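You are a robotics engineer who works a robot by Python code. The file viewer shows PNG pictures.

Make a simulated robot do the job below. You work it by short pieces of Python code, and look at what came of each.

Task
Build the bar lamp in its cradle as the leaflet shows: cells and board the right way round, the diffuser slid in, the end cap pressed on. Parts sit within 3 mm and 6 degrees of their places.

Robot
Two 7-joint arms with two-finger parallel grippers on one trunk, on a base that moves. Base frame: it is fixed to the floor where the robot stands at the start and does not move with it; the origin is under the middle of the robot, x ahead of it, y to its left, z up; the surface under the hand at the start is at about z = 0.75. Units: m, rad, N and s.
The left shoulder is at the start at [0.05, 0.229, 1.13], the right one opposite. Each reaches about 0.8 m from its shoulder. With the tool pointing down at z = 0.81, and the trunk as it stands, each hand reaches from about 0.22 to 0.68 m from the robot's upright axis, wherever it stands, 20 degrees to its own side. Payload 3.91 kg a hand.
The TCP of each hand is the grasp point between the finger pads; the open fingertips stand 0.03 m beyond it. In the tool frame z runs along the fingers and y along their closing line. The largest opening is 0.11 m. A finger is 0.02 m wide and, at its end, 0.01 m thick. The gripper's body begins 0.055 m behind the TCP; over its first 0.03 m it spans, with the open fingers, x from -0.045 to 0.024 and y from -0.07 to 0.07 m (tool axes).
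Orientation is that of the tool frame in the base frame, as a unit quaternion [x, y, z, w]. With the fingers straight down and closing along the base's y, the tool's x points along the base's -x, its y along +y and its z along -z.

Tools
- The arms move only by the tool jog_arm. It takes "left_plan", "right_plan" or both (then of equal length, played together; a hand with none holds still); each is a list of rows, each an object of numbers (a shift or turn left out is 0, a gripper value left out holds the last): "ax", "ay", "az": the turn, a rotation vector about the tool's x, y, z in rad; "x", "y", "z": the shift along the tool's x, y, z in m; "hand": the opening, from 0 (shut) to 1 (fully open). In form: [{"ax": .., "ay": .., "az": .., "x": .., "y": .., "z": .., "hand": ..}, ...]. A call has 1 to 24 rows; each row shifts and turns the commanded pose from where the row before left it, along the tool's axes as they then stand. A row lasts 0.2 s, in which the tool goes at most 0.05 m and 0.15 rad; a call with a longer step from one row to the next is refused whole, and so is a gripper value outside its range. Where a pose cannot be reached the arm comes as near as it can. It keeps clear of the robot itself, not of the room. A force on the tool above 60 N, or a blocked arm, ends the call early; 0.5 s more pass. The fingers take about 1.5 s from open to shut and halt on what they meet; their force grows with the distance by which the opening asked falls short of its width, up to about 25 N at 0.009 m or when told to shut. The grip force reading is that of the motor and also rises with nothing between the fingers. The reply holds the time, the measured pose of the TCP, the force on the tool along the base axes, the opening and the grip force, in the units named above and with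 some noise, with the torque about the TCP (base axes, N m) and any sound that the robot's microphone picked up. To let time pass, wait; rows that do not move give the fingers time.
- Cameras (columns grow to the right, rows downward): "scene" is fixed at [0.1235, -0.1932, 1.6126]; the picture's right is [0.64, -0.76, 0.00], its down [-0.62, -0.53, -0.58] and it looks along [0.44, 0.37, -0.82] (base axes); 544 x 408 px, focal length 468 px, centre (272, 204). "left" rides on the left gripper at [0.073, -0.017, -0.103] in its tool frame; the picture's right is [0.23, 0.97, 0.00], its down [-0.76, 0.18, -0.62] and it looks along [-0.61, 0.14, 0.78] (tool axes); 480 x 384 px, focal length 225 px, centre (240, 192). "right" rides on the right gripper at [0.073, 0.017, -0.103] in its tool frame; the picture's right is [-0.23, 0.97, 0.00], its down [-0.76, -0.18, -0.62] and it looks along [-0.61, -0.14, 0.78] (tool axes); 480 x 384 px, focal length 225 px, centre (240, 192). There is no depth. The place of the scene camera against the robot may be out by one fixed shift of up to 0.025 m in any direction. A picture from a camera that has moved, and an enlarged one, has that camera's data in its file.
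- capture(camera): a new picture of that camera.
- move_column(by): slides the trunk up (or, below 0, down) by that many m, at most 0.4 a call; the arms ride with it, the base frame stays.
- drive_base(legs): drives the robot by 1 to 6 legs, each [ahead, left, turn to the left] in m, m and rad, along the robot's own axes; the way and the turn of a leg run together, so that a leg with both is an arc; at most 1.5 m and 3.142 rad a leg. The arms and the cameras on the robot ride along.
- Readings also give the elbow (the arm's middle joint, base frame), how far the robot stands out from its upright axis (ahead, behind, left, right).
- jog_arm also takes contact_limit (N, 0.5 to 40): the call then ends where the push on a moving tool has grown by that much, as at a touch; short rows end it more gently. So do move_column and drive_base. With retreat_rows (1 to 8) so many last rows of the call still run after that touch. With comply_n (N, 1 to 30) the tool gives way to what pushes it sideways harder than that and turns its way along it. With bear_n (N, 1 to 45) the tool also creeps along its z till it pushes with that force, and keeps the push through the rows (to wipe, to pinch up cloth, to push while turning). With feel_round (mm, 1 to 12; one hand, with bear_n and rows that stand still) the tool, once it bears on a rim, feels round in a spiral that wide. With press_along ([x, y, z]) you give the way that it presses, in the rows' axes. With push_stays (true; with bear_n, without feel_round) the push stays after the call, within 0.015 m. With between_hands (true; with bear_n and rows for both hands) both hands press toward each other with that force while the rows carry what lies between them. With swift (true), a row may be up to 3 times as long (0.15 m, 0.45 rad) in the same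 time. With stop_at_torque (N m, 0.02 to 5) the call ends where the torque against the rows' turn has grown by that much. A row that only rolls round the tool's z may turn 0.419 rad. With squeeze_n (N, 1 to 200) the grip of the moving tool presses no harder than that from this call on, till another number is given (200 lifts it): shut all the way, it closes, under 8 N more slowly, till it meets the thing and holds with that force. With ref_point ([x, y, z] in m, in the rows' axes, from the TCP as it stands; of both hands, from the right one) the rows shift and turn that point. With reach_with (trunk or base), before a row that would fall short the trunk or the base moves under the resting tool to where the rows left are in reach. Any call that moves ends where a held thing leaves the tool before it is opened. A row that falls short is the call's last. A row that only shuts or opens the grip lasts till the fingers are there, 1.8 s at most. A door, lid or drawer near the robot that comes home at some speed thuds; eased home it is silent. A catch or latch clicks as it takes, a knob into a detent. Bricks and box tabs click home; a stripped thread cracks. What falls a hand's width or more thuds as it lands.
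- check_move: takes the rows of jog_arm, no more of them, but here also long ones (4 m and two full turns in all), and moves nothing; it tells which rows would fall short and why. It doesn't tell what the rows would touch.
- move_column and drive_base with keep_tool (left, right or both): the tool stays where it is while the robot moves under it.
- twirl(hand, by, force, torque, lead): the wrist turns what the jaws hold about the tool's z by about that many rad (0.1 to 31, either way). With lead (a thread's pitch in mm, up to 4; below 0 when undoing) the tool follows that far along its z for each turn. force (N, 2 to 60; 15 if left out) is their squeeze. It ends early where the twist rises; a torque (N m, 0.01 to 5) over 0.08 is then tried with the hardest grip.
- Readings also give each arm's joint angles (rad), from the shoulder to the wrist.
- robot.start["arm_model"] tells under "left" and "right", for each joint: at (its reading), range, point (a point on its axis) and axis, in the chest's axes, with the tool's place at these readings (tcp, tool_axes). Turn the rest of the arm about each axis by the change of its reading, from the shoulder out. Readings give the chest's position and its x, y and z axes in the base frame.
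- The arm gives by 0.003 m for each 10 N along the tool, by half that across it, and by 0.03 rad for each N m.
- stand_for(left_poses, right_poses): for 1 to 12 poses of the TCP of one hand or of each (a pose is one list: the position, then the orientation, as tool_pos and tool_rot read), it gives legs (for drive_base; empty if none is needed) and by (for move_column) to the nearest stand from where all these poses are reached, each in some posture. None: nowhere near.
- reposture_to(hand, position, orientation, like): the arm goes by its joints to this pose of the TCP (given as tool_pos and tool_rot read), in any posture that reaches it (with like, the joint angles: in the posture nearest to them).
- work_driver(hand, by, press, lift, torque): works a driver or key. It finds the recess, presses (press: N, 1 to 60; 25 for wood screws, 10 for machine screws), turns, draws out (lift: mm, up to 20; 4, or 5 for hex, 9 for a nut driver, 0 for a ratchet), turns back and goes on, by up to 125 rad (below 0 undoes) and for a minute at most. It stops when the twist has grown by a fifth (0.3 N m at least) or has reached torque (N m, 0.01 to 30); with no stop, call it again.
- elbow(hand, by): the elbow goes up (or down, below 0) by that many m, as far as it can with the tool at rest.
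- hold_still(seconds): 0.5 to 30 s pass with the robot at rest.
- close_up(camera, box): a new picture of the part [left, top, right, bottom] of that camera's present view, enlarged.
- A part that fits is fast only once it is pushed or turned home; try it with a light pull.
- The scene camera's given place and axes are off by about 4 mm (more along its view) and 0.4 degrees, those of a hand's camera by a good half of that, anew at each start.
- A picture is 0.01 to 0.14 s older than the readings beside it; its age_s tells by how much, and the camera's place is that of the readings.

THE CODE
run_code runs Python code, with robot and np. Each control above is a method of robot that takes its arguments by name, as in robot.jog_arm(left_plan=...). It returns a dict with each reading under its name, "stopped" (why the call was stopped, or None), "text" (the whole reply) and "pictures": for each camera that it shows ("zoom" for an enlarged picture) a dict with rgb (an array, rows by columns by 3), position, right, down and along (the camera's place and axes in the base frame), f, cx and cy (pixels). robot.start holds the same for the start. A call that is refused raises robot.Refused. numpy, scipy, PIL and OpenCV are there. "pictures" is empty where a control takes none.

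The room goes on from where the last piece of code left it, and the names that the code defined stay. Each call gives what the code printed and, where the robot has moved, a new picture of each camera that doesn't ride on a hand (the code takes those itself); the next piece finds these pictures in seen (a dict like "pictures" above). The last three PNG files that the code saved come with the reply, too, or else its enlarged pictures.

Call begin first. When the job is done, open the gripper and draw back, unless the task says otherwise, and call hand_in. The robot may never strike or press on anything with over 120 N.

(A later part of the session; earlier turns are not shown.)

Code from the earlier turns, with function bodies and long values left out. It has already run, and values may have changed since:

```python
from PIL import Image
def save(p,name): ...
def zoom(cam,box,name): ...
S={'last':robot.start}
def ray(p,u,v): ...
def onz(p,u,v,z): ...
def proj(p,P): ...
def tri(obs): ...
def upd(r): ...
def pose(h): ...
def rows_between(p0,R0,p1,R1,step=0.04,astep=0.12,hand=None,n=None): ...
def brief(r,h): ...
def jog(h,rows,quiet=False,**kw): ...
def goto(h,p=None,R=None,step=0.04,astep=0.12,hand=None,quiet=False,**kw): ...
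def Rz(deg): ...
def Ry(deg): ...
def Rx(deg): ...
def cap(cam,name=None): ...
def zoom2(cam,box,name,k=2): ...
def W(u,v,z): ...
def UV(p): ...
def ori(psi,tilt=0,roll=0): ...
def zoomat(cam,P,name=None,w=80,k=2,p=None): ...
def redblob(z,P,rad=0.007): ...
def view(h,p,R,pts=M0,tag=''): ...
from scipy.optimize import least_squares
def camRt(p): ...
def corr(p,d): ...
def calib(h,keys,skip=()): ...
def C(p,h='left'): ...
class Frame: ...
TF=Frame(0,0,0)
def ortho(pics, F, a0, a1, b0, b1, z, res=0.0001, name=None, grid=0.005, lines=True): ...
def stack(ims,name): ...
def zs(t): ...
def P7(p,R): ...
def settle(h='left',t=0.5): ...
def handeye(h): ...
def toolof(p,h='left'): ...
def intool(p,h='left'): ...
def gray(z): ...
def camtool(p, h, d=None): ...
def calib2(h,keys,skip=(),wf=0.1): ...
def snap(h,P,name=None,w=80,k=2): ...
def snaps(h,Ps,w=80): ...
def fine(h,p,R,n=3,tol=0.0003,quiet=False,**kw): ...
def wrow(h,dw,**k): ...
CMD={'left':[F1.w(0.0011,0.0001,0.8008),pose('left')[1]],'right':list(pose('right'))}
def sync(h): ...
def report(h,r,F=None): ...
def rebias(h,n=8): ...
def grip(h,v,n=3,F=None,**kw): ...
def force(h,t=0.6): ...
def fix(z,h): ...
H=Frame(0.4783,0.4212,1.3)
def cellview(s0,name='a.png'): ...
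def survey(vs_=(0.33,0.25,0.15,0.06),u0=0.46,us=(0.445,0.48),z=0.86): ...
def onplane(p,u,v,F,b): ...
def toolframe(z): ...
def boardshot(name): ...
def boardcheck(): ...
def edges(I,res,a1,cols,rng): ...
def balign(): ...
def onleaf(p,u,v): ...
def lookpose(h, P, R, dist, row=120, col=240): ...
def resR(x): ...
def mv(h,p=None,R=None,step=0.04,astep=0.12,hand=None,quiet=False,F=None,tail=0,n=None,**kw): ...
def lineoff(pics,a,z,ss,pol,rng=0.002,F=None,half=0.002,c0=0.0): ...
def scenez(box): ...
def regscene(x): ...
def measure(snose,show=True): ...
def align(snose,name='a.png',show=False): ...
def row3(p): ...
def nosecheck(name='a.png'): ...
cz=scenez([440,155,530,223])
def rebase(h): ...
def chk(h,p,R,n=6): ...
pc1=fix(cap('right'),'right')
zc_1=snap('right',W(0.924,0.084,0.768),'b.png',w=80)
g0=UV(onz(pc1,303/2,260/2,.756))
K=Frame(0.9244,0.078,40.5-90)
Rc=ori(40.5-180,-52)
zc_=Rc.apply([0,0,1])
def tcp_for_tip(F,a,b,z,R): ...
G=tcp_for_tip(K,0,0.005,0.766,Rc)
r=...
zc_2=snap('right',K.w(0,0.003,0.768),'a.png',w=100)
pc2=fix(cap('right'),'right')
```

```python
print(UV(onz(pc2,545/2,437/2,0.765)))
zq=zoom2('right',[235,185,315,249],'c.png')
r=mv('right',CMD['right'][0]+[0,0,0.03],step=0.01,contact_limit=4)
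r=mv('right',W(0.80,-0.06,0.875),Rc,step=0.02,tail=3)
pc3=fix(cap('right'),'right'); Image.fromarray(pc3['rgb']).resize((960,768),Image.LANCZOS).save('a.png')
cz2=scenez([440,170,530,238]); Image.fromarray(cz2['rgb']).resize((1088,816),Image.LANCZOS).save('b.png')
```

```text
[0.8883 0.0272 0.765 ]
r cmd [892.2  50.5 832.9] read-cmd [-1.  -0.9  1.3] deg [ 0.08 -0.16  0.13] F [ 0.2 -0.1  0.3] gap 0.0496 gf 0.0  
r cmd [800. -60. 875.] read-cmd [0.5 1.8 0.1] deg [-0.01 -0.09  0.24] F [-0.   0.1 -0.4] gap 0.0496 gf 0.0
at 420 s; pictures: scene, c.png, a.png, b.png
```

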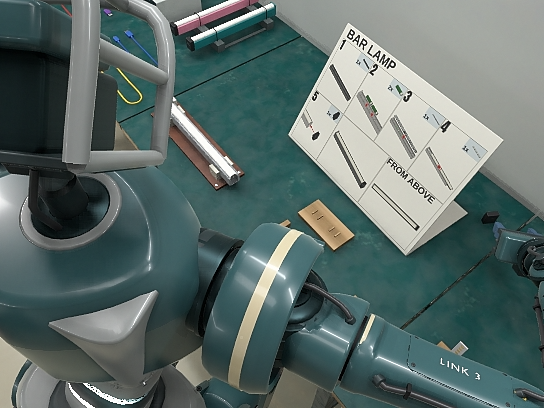

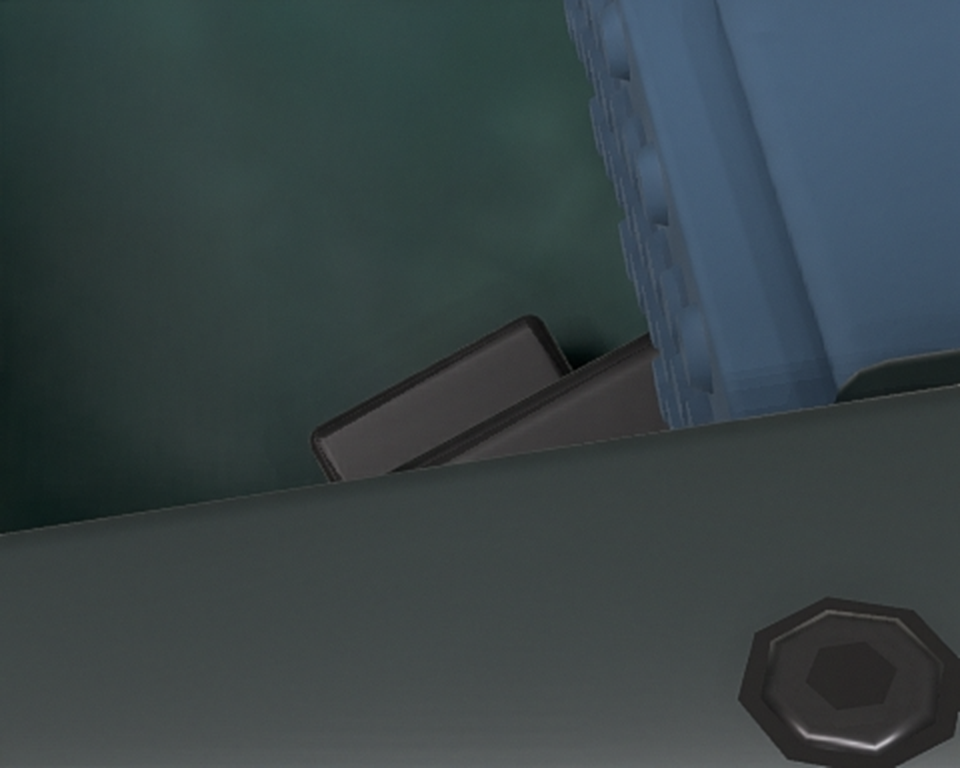

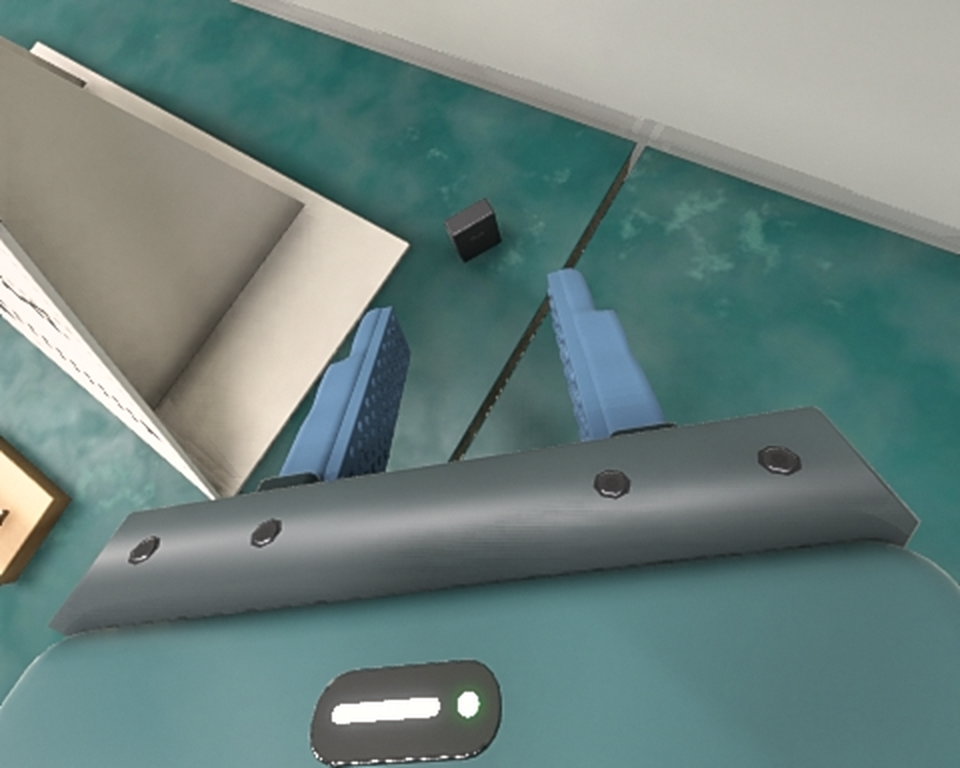

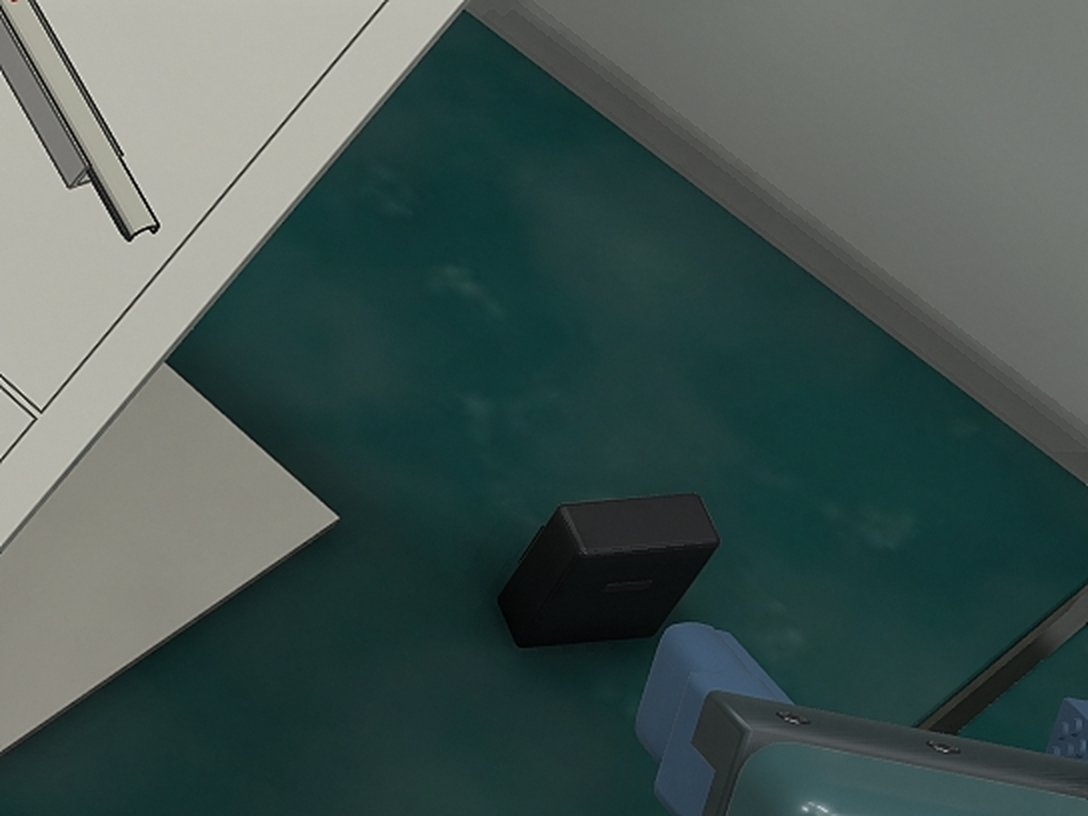

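```python
P=onz(pc3,474/2,232/2,0.768); print(UV(P))
zc_3=snap('right',P,'a.png',w=80)
K=Frame(UV(P)[0],UV(P)[1],57-90)
stack([ortho([zc_3],K,-0.025,0.025,-0.035,0.035,zz) for zz in (0.752,0.7835)],'c.png')
```

```text
[0.8818 0.0173 0.768 ]
at 420 s; pictures: a.png, c.png
```

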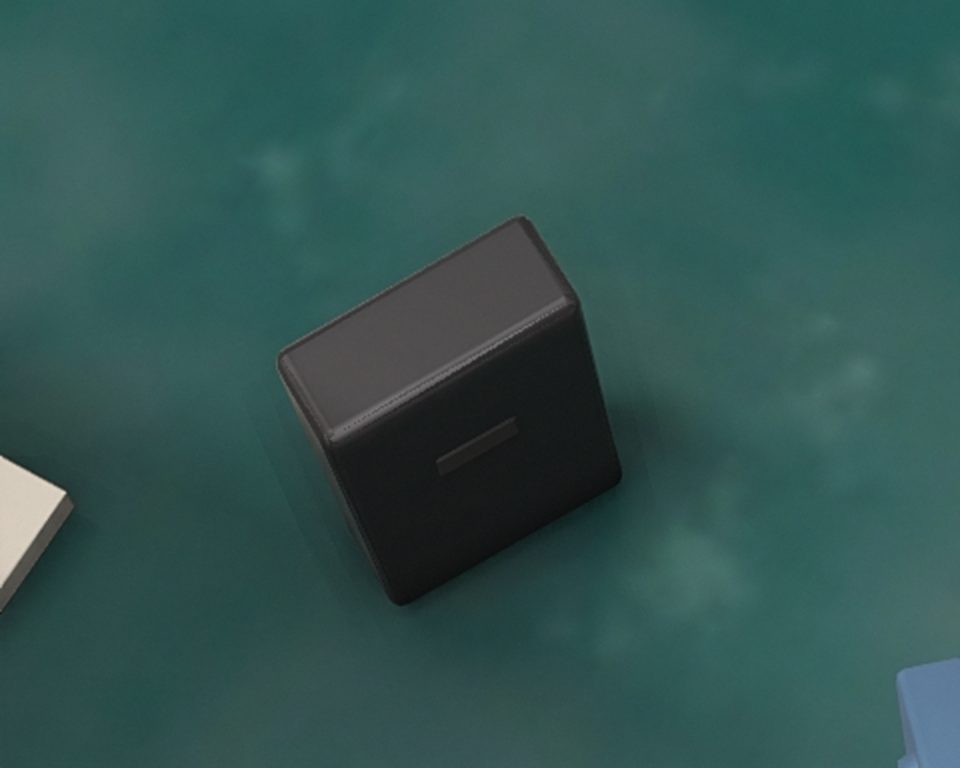

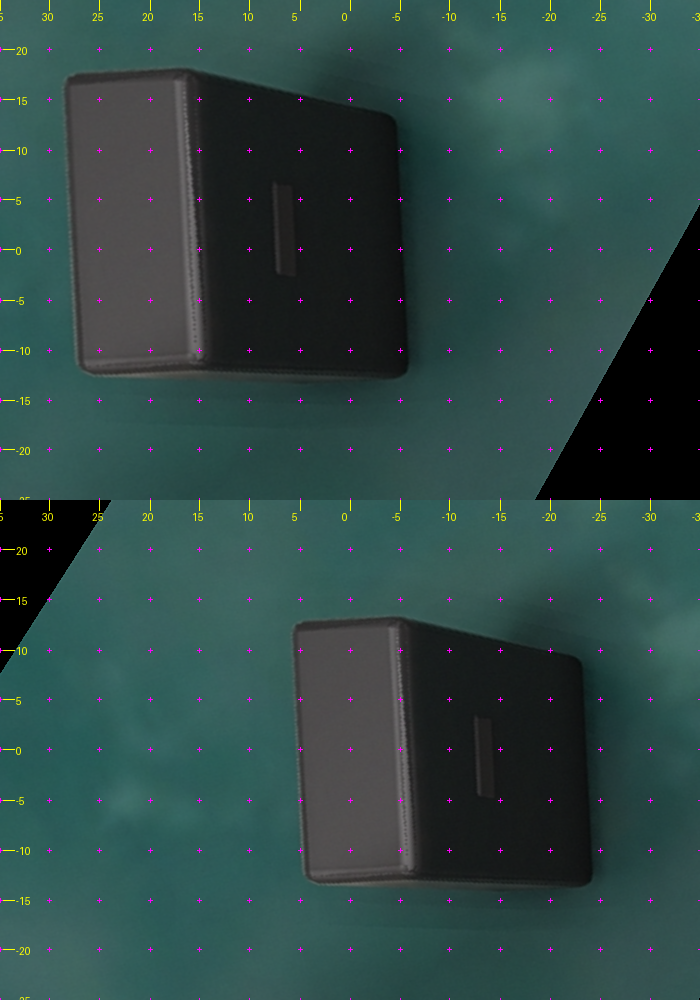

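```python
o=UV(K.w(-0.0001,-0.0056,0)); K=Frame(o[0],o[1],59.6-90)
Rc=ori(59.6-180,-40); zc_=Rc.apply([0,0,1])
G=tcp_for_tip(K,0,0.004,0.763,Rc)
print(chk('right',G,Rc))
r=mv('right',G-0.08*zc_,Rc,step=0.02)
if not r['bad']: r=mv('right',G-0.04*zc_,Rc,step=0.01,tail=3,contact_limit=5)
zc_2=snap('right',K.w(0,0.003,0.768),'a.png',w=100)
stack([ortho([zc_2],K,-0.03,0.03,-0.03,0.04,zz) for zz in (0.752,0.7835)],'c.png'); print(K.l(zc_2['tool'][0]))
```

```text
every row is in reach
True
r cmd [845.  -44.9 847.3] read-cmd [-0.8  0.7 -0.8] deg [ 0.17 -0.03  0.18] F [ 0.7 -0.2  0.6] gap 0.0496 gf 0.0  
r cmd [858.  -22.7 816.6] read-cmd [-1.   0.4 -0.3] deg [ 0.16 -0.12 -0.01] F [ 0.4  0.3 -1.1] gap 0.0496 gf 0.1  
[-0.0002 -0.0411  0.8163]
at 424 s; pictures: scene, a.png, c.png
```

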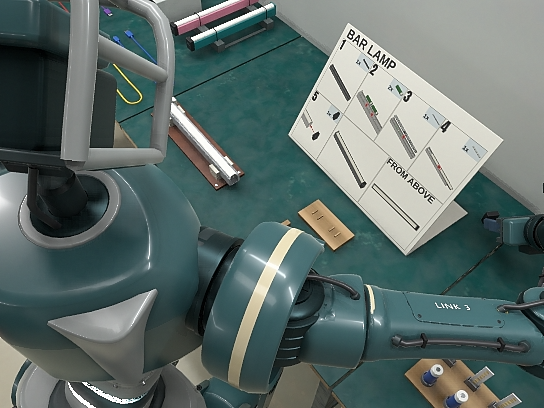

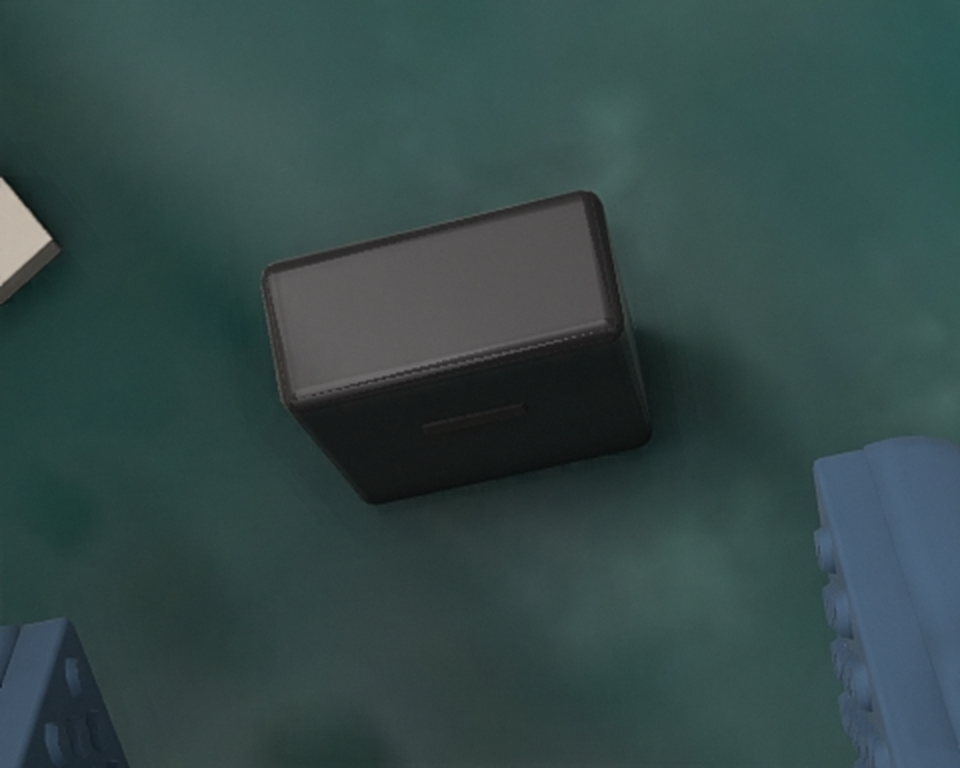

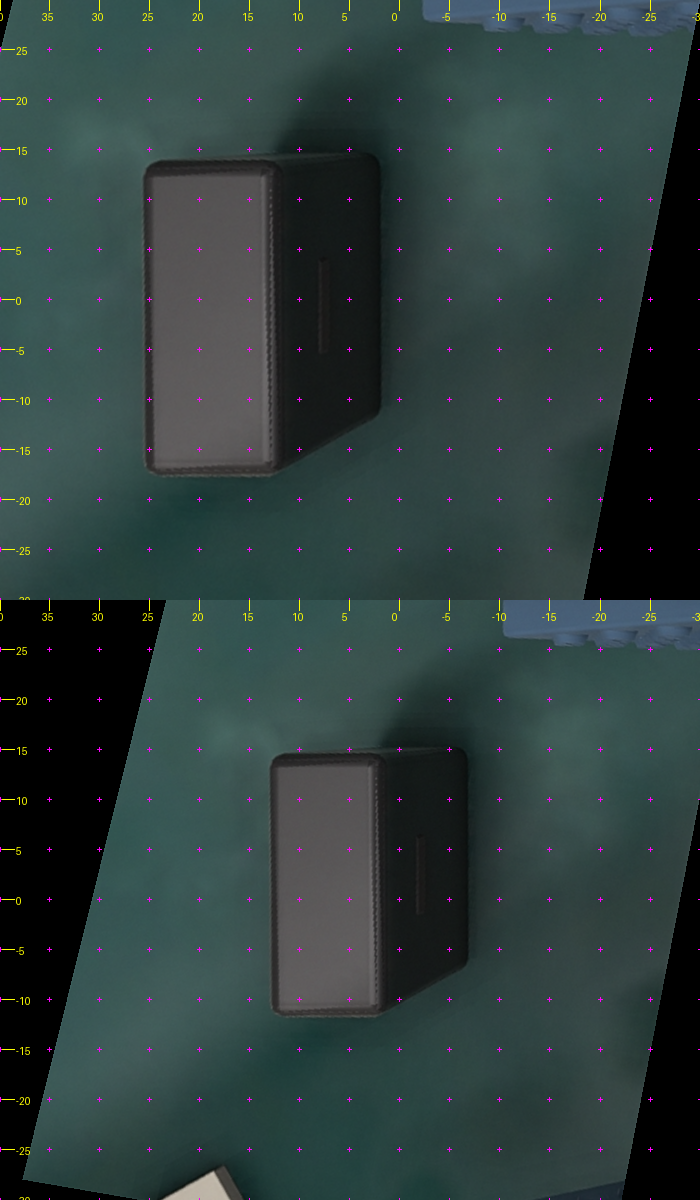

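```python
G=tcp_for_tip(K,0.0015,0.0055,0.763,Rc)
r=mv('right',G,Rc,step=0.005,tail=3,contact_limit=3,hand=0.36)
za=snap('right',K.w(0,0.003,0.768),'a.png',w=120)
if not r['bad']:
    r=grip('right',0.0,n=5,squeeze_n=20)
    if 0.022<r['right_finger_gap']<0.028:
        mv('right',G+[0,0,0.03],step=0.008)
zb=snap('right',CMD['right'][0]+Rc.apply([0,0,0.025]),'b.png',w=120)
```

```text
r cmd [873.  -0. 786.] read-cmd [-0.7  1.5  0.5] deg [ 0.16 -0.12 -0.01] F [-1.3  0.1 -0.1] gap 0.0398 gf 0.0  
r cmd [873.  -0. 786.] read-cmd [-0.7  1.4  0.5] deg [ 0.16 -0.12 -0.01] F [ 0.6 -0.9  0.1] gap 0.0259 gf 19.9  
r cmd [873.  -0. 816.] read-cmd [ 0.2 -1.3 -1.1] deg [ 0.1  -0.04  0.  ] F [ 0.3  0.4 -0.2] gap 0.0259 gf 19.9
at 429 s; pictures: scene, a.png, b.png
```

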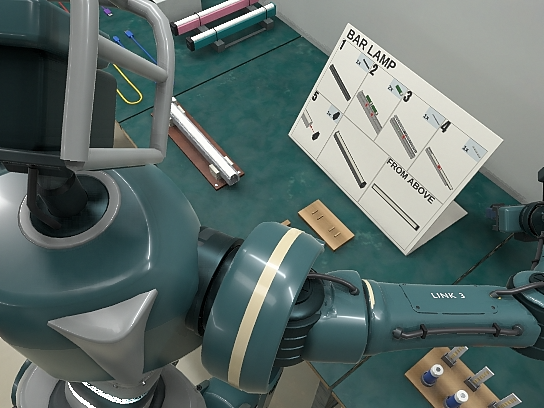

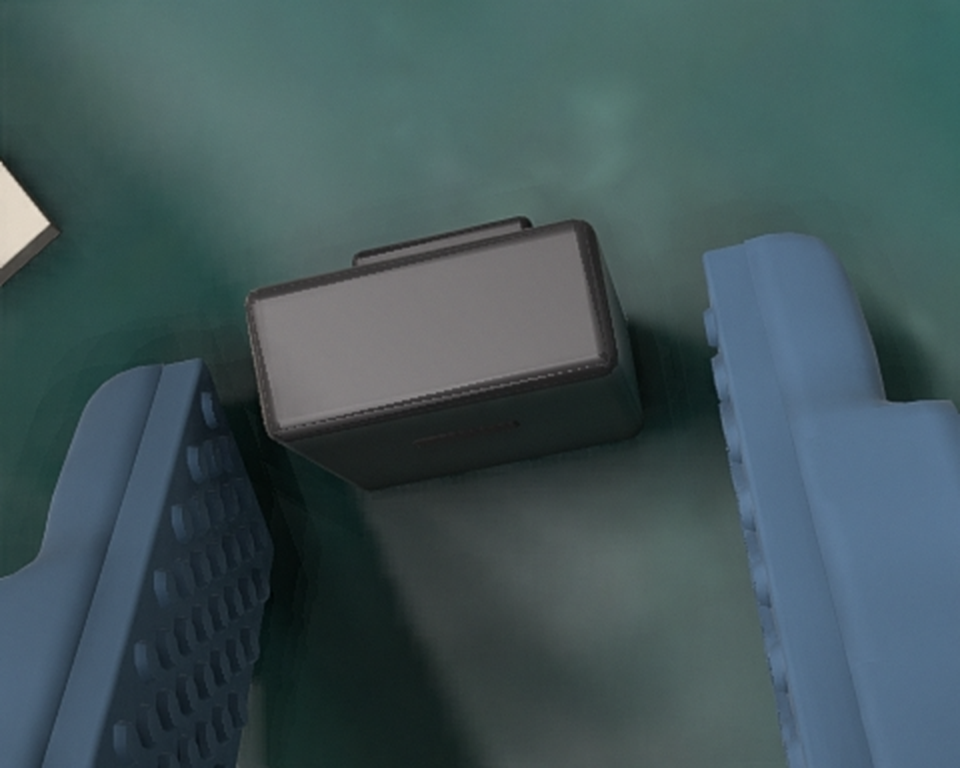

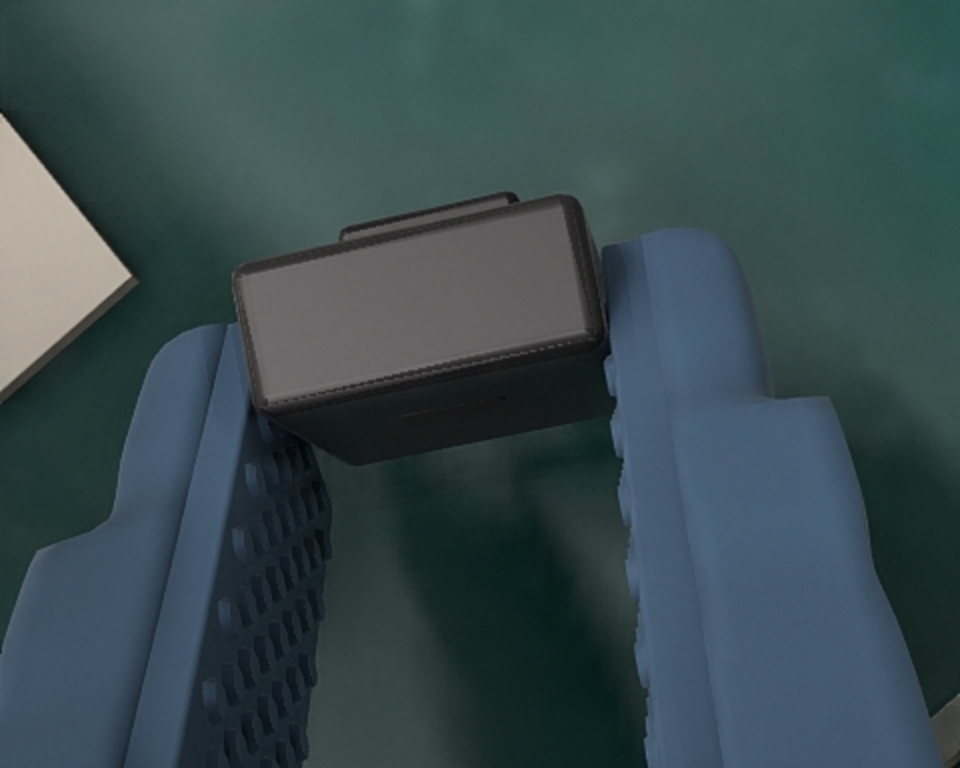

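```python
CAPREL=(Rc.inv().apply(K.w(0.0015,0.0015,0.752)-G), Rc.inv()*K.R)   # outer-face bottom middle, in the tool frame
r=mv('right',W(0.80,-0.08,0.90),step=0.02)
r=mv('right',W(0.64,-0.01,0.97),step=0.03)
r=upd(robot.drive_base(legs=[[0,0,-0.5326],[-0.07,0.10,0]])); 
sync('left'); sync('right'); print(r['stopped'],r['robot x, y, heading'],UV(r['chest position']),UV(CMD['right'][0]),UV(CMD['left'][0]),r['right_finger_gap'])
```

```text
r cmd [800. -80. 900.] read-cmd [-1.5  0.8 -0.2] deg [ 0.16 -0.12 -0.01] F [-0.   0.5  0.3] gap 0.0259 gf 19.8  
r cmd [640. -10. 970.] read-cmd [ 0.4 -0.2 -1.4] deg [ 0.1  -0.04  0.  ] F [-0.7 -0.1 -0.8] gap 0.0259 gf 19.3  
None [0.1234, 0.2458, -0.243] [0.0602 0.2687 1.1242] [ 0.4116 -0.1412  0.9698] [0.3811 0.6527 0.9797] 0.0259
at 436 s; pictures: scene
```

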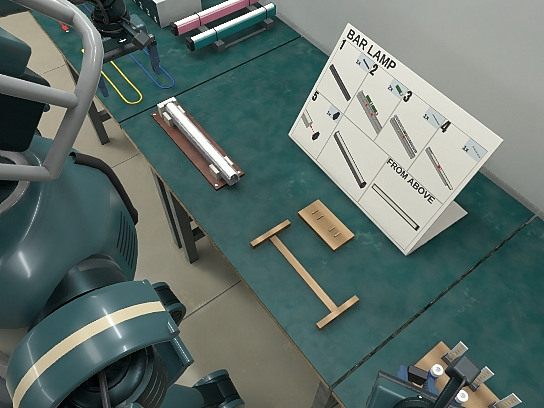

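```python
Rk=ori(-88.7,-40)
def tcp_for_cap(a,b,z,R=None):
    R=R or Rk; return H.w(a,b,z)-R.apply(CAPREL[0])
print((Rk*CAPREL[1]*H.R.inv()).as_rotvec())
r=mv('right',W(0.47,0.02,0.93),ori(-110,-40),step=0.03)
r=mv('right',W(0.48,0.25,0.87),Rk,step=0.03)
r=mv('right',tcp_for_cap(0,-0.05,0.775),Rk,step=0.02,F=H)
r=mv('right',tcp_for_cap(0,-0.04,0.769),Rk,step=0.005,F=H,tail=3)
print(S['last']['right_joint angles'],UV(S['last']['right_elbow']))
ps=snaps('right',[H.w(0,s_,0.785) for s_ in (-0.03,0.0,0.03)])
stack([ortho(ps,H,-0.025,0.025,-0.06,0.05,zz) for zz in (0.7934,0.8005)],'a.png')
r=mv('left',W(0.43,0.55,0.92),ori(0,15))
r=mv('left',W(0.435,0.455,0.86),ori(-12,35),step=0.02,tail=3)
zl=snap('left',H.w(0,-0.018,0.785),'b.png',w=100)
cap('left','c.png')
```

```text
[ 0. -0.  0.]
r cmd [470.  20. 930.] read-cmd [-1.  -0.1  0.7] deg [-0.23  0.01 -0.12] F [-1.1 -0.3 -0.5] gap 0.0259 gf 19.8  
r cmd [480. 250. 870.] read-cmd [-1.4 -1.1  1.4] deg [-0.05 -0.1   0.14] F [-0.3  0.7 -0.6] gap 0.0263 gf 20.0  
r cmd [  0.  -65.3 809. ] read-cmd [-1.7  0.   0.7] deg [-0.13 -0.03  0.16] F [ 0.4  0.4 -0.3] gap 0.0259 gf 19.1  
r cmd [  0.  -55.3 803. ] read-cmd [-1.8 -0.4  0.4] deg [ 0.02 -0.02  0.17] F [ 0.7 -0.1  0. ] gap 0.0259 gf 19.7  
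[1.326, 0.284, -1.843, 1.567, -1.538, 0.572, -0.422] [ 0.4026 -0.0253  1.0505]
l cmd [430. 550. 920.] read-cmd [-0.9  0.1 -1. ] deg [ 0.03 -0.28 -0.02] F [ 0.6 -0.7  0.1] gap 0.11 gf 0.0  
l cmd [435. 455. 860.] read-cmd [-1.5  1.3 -0.1] deg [-0.35 -0.12 -0.16] F [1.  0.1 0.1] gap 0.11 gf 0.0
at 449 s; pictures: scene, a.png, b.png, c.png
```

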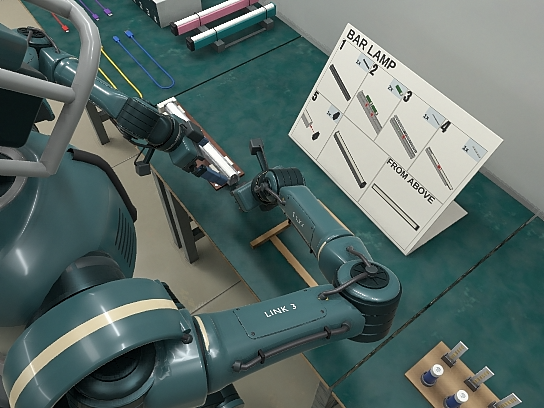

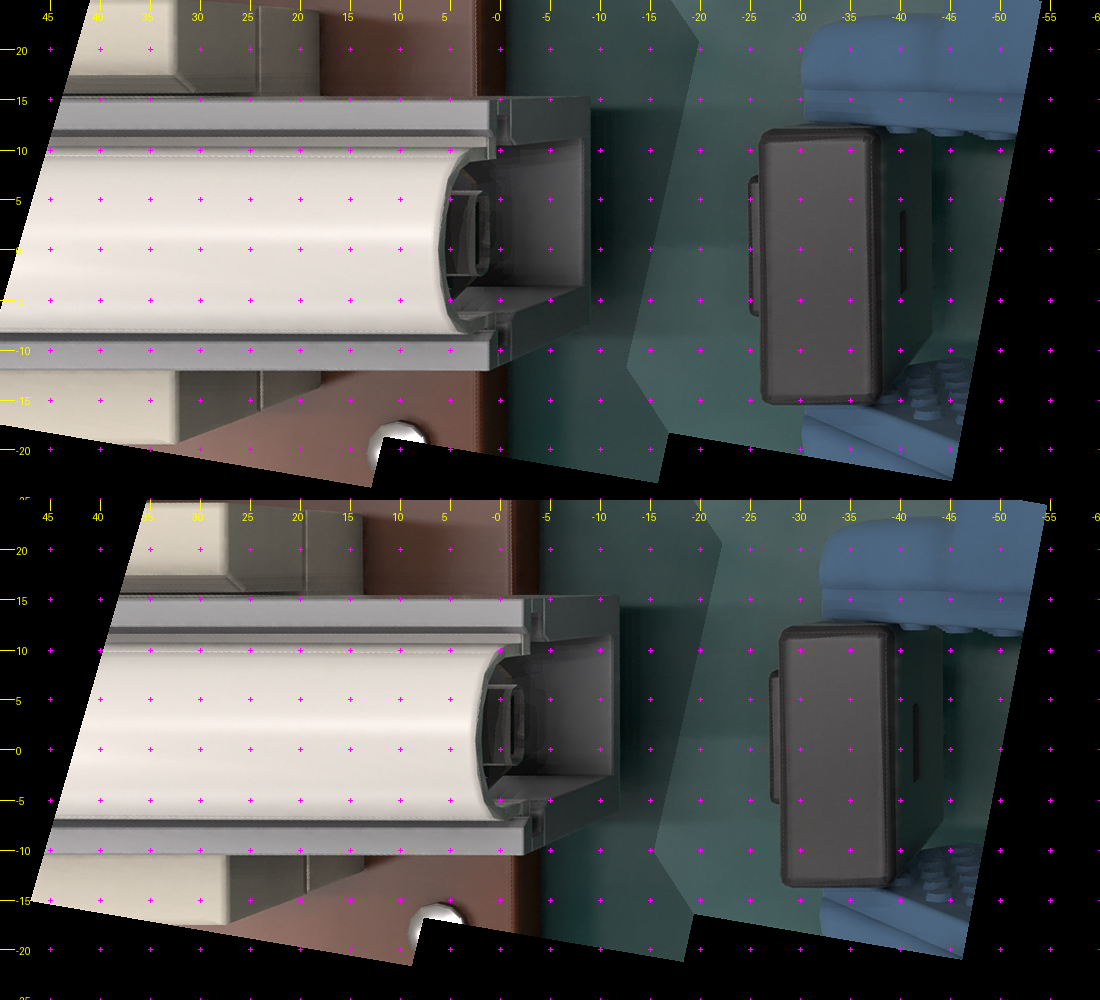

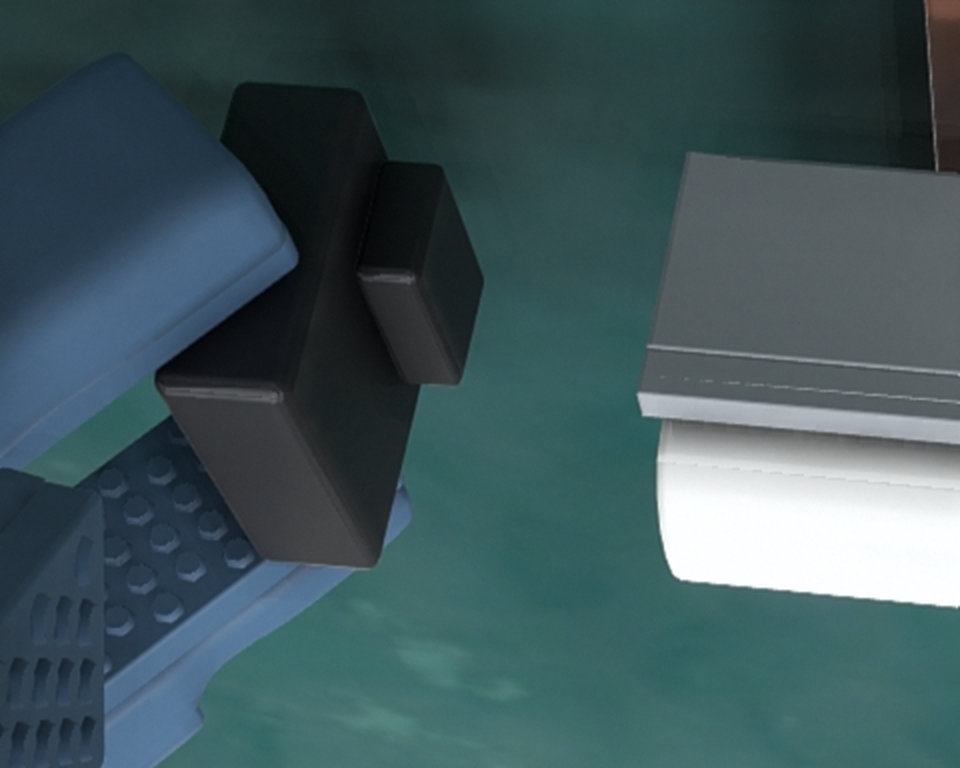

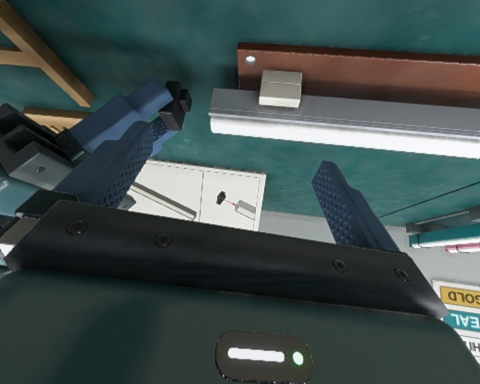

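```python
def ona(p,u,v,F,a):
    o,d=ray(p,u,v); o=F.l(o); d=F.R.inv().apply(d); return o+d*(a-o[0])/d[0]
def regleft(z,pts):
    def f(x):
        q=dict(z); q['position']=z['position']+x
        return np.r_[np.concatenate([proj(q,H.w(*P))-np.array(uv)/2 for P,uv in pts]),x*300]
    x=least_squares(f,np.zeros(3),x_scale=0.001).x; q=dict(z); q['position']=z['position']+x; print('reg',H.R.inv().apply(x)*1000,f(x)[:-3].round(1)); return q
zlq=regleft(zl,[((-0.0135,0,0.769),(688,152)),((-0.0135,0,0.78885),(648,346)),((-0.0135,0,0.7934),(638,393))])
for n,(a,b) in dict(bo=(238,81),bi=(360,88),to=(155,379),ti=(284,390)).items(): print(n,ona(zlq,a/2,b/2,H,-0.0153)*1000)
print('far top inner',ona(zlq,376/2,570/2,H,0.011)*1000)
zr=ps[0]
e=ortho(ps,H,-0.025,0.025,-0.06,0.05,0.7845); 
for hw in (0.0075,0.008,0.0085):
    print(hw,[ (ona(zlq,a/2,b/2,H,-0.00215+sg*hw)*1000).round(1) for a,b,sg in ((385,161,-1),(444,164,-1),(416,277,-1),(461,386,1),(485,280,1))])
e.save('a.png')
```

```text
reg [-1.6509 -0.5083 -0.581 ] [ 0.1 -0.1 -0.2  0.2  0.  -0.1]
bo [-15.3    -39.7766 767.0218]
bi [-15.3    -28.9446 766.7308]
to [-15.3    -39.5851 797.56  ]
ti [-15.3    -28.5978 797.4789]
far top inner [ 11.     -28.6713 797.6695]
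0.0075 [array([ -9.6, -27.9, 769.2]), array([ -9.6, -22.5, 769. ]), array([ -9.6, -22.5, 781. ]), array([  5.3, -22.5, 780.9]), array([  5.3, -22.6, 769. ])]
0.008 [array([-10.1, -27.6, 769.7]), array([-10.1, -22.3, 769.5]), array([-10.1, -22.3, 781.4]), array([  5.8, -22.7, 780.5]), array([  5.9, -22.8, 768.6])]
0.0085 [array([-10.6, -27.4, 770.1]), array([-10.6, -22.1, 769.9]), array([-10.6, -22.1, 781.8]), array([  6.3, -22.9, 780.2]), array([  6.3, -23. , 768.2])]
at 449 s; pictures: a.png
```

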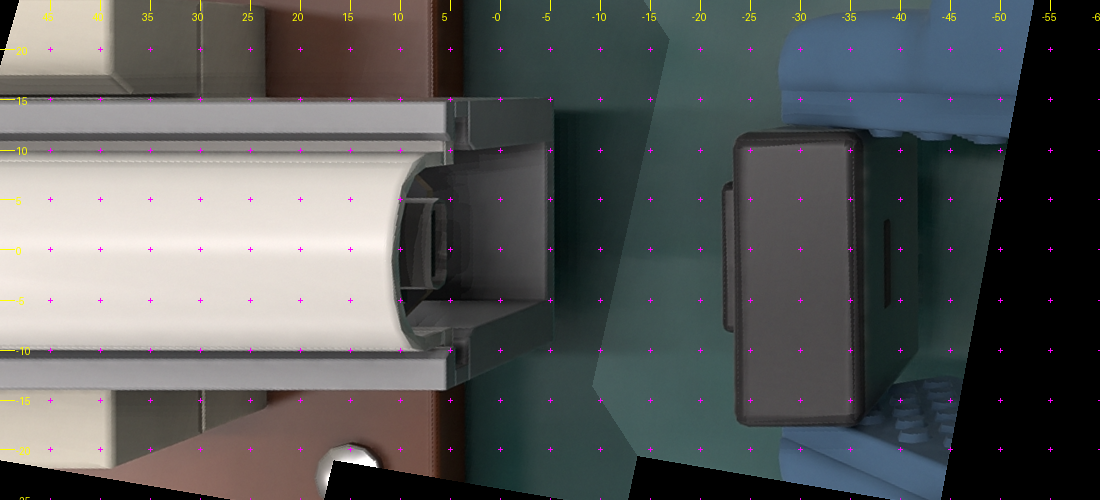

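```python
cp=np.array([0.0024,-0.04+0.0205,0.769+0.0025])
r=mv('right',tcp_for_cap(*cp),Rk,step=0.004,F=H,tail=4)
def capview():
    ps=snaps('right',[H.w(0,s_,0.79) for s_ in (-0.012,0.018)])
    stack([ortho(ps,H,-0.02,0.02,-0.03,0.03,zz,res=0.00007) for zz in (0.7934,0.7997)],'a.png')
    return snap('left',H.w(0,-0.005,0.785),'b.png',w=80)
zl=capview()
```

```text
r cmd [  2.4 -34.8 805.5] read-cmd [-1.9 -0.2 -1.2] deg [ 0.1  -0.08  0.14] F [-0.5 -0.2 -0.8] gap 0.0259 gf 19.6
at 451 s; pictures: scene, a.png, b.png
```

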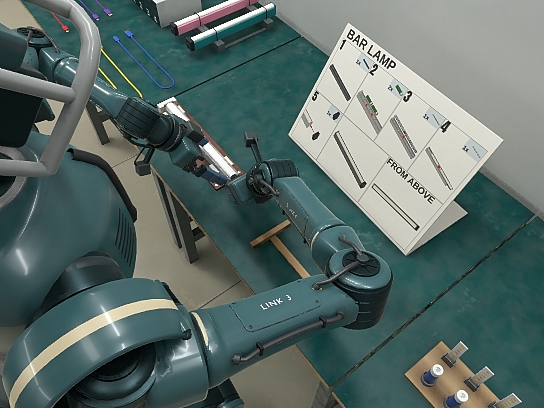

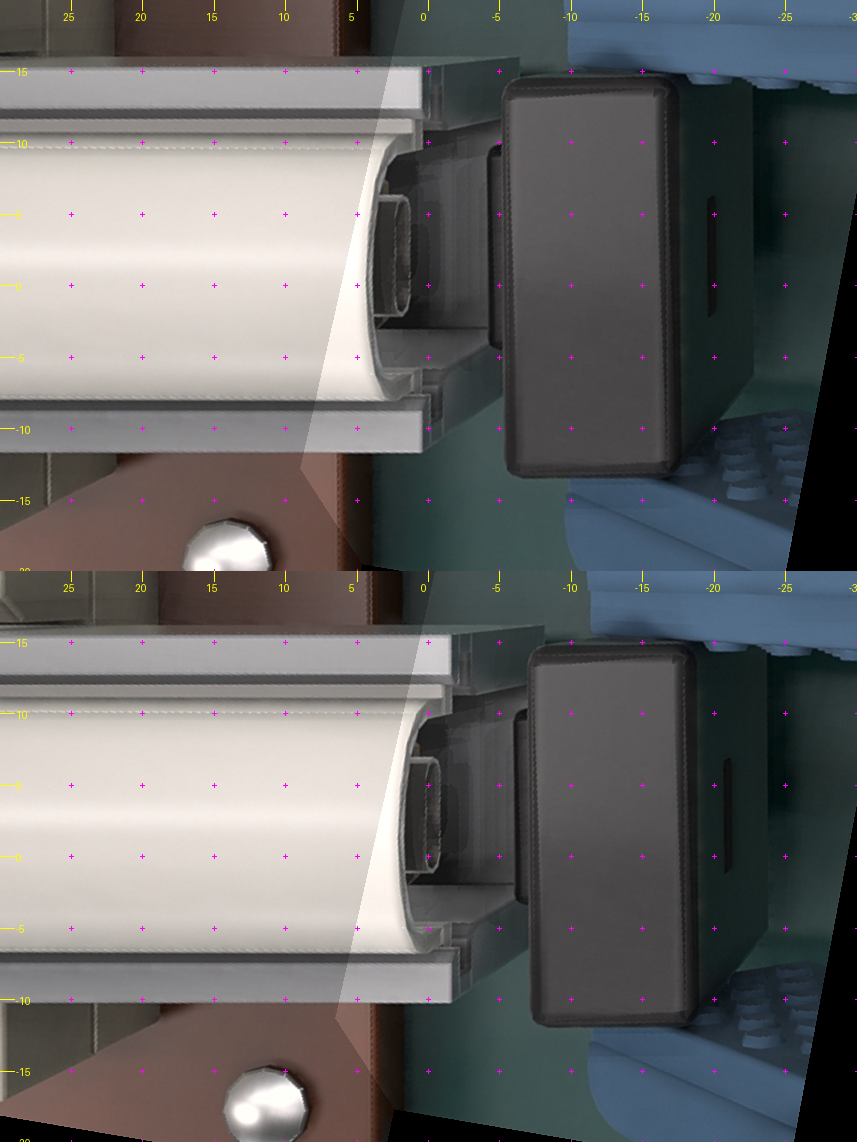

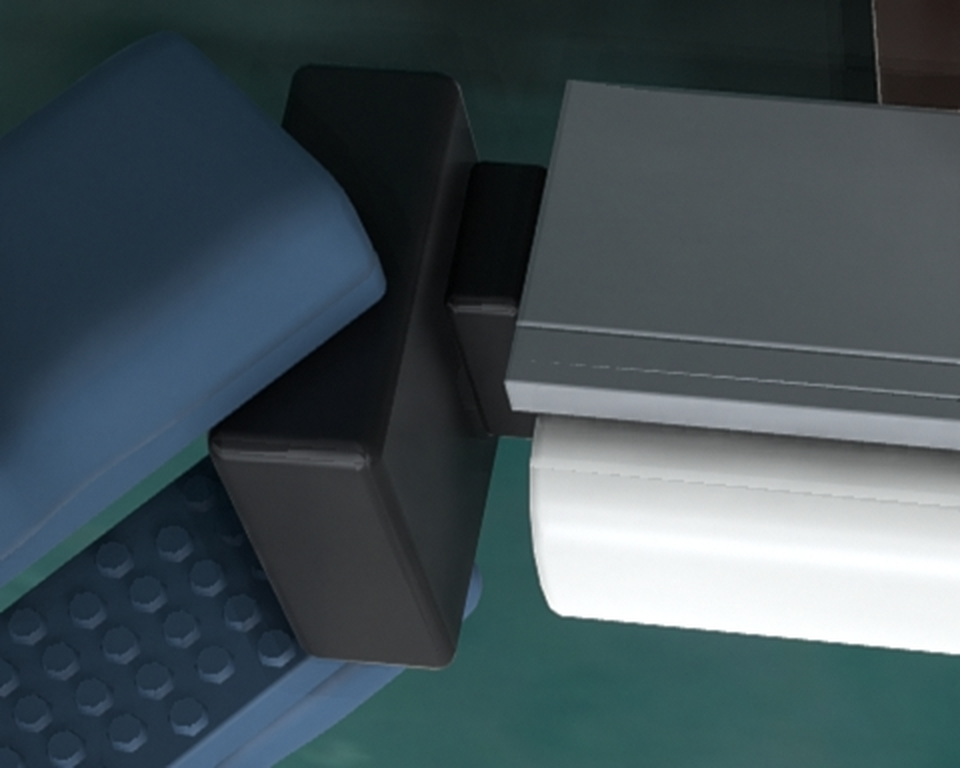

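```python
zlq=regleft(zl,[((-0.0135,0,0.769),(568,79)),((-0.0135,0,0.78885),(517,322)),((-0.0135,0,0.7934),(505,380))])
for n,(a,b) in dict(bo=(298,64),bi=(457,72),to=(207,443),ti=(372,457)).items(): print(n,ona(zlq,a/2,b/2,H,-0.0137)*1000)
for n,(a,b) in dict(pb=(478,161),pb2=(545,164),pt=(450,303),pt2=(515,308)).items(): print(n,ona(zlq,a/2,b/2,H,-0.008)*1000)
```

```text
reg [-1.5164 -0.3218 -0.5176] [-0.  -0.1  0.   0.  -0.   0. ]
bo [-13.7    -18.7783 769.7742]
bi [-13.7     -7.659  769.3626]
to [-13.7    -18.6498 800.3862]
ti [-13.7     -7.5803 800.2811]
pb [ -8.      -6.8328 771.7663]
pb2 [ -8.      -2.0679 771.5456]
pt [ -8.      -6.6228 783.6705]
pt2 [ -8.      -2.0545 783.6101]
at 451 s; pictures: none, as the robot has not moved
```

```python
cp=cp+[0.0003,0,0]
for d in (0.002,0.0015,0.0015,0.0013,0.0012,0.001):
    cp=cp+[0,d,0]
    r=mv('right',tcp_for_cap(*cp),Rk,F=H,tail=4)
    if np.linalg.norm(r['right_wrist_force'])>4 or r['bad']: break
zl=capview()
```

```text
r cmd [  2.7 -32.8 805.5] read-cmd [-2.   1.  -0.5] deg [ 0.02 -0.02  0.17] F [ 0.1 -0.3  0.2] gap 0.0259 gf 19.7  
r cmd [  2.7 -31.3 805.5] read-cmd [-2.4  1.5 -0.4] deg [ 0.02 -0.02  0.17] F [ 0.7 -0.2 -0.3] gap 0.0259 gf 19.3  
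r cmd [  2.7 -29.8 805.5] read-cmd [-2.1  0.1 -0.7] deg [ 0.1  -0.08  0.14] F [-0.7 -0.6  0.1] gap 0.0259 gf 19.7  
r cmd [  2.7 -28.5 805.5] read-cmd [-2.   0.4 -1.3] deg [ 0.1  -0.08  0.14] F [-0.1  1.  -0.5] gap 0.0259 gf 19.8  
r cmd [  2.7 -27.3 805.5] read-cmd [-1.7 -0.6  0.2] deg [ 0.03 -0.11 -0.04] F [ 0.8 -1.5 -0.2] gap 0.0259 gf 19.6  
r cmd [  2.7 -26.3 805.5] read-cmd [-1.6 -1.4  0.2] deg [-0.23 -0.09  0.06] F [-0.1 -3.6  0.1] gap 0.0259 gf 20.0
at 457 s; pictures: scene, a.png, b.png
```

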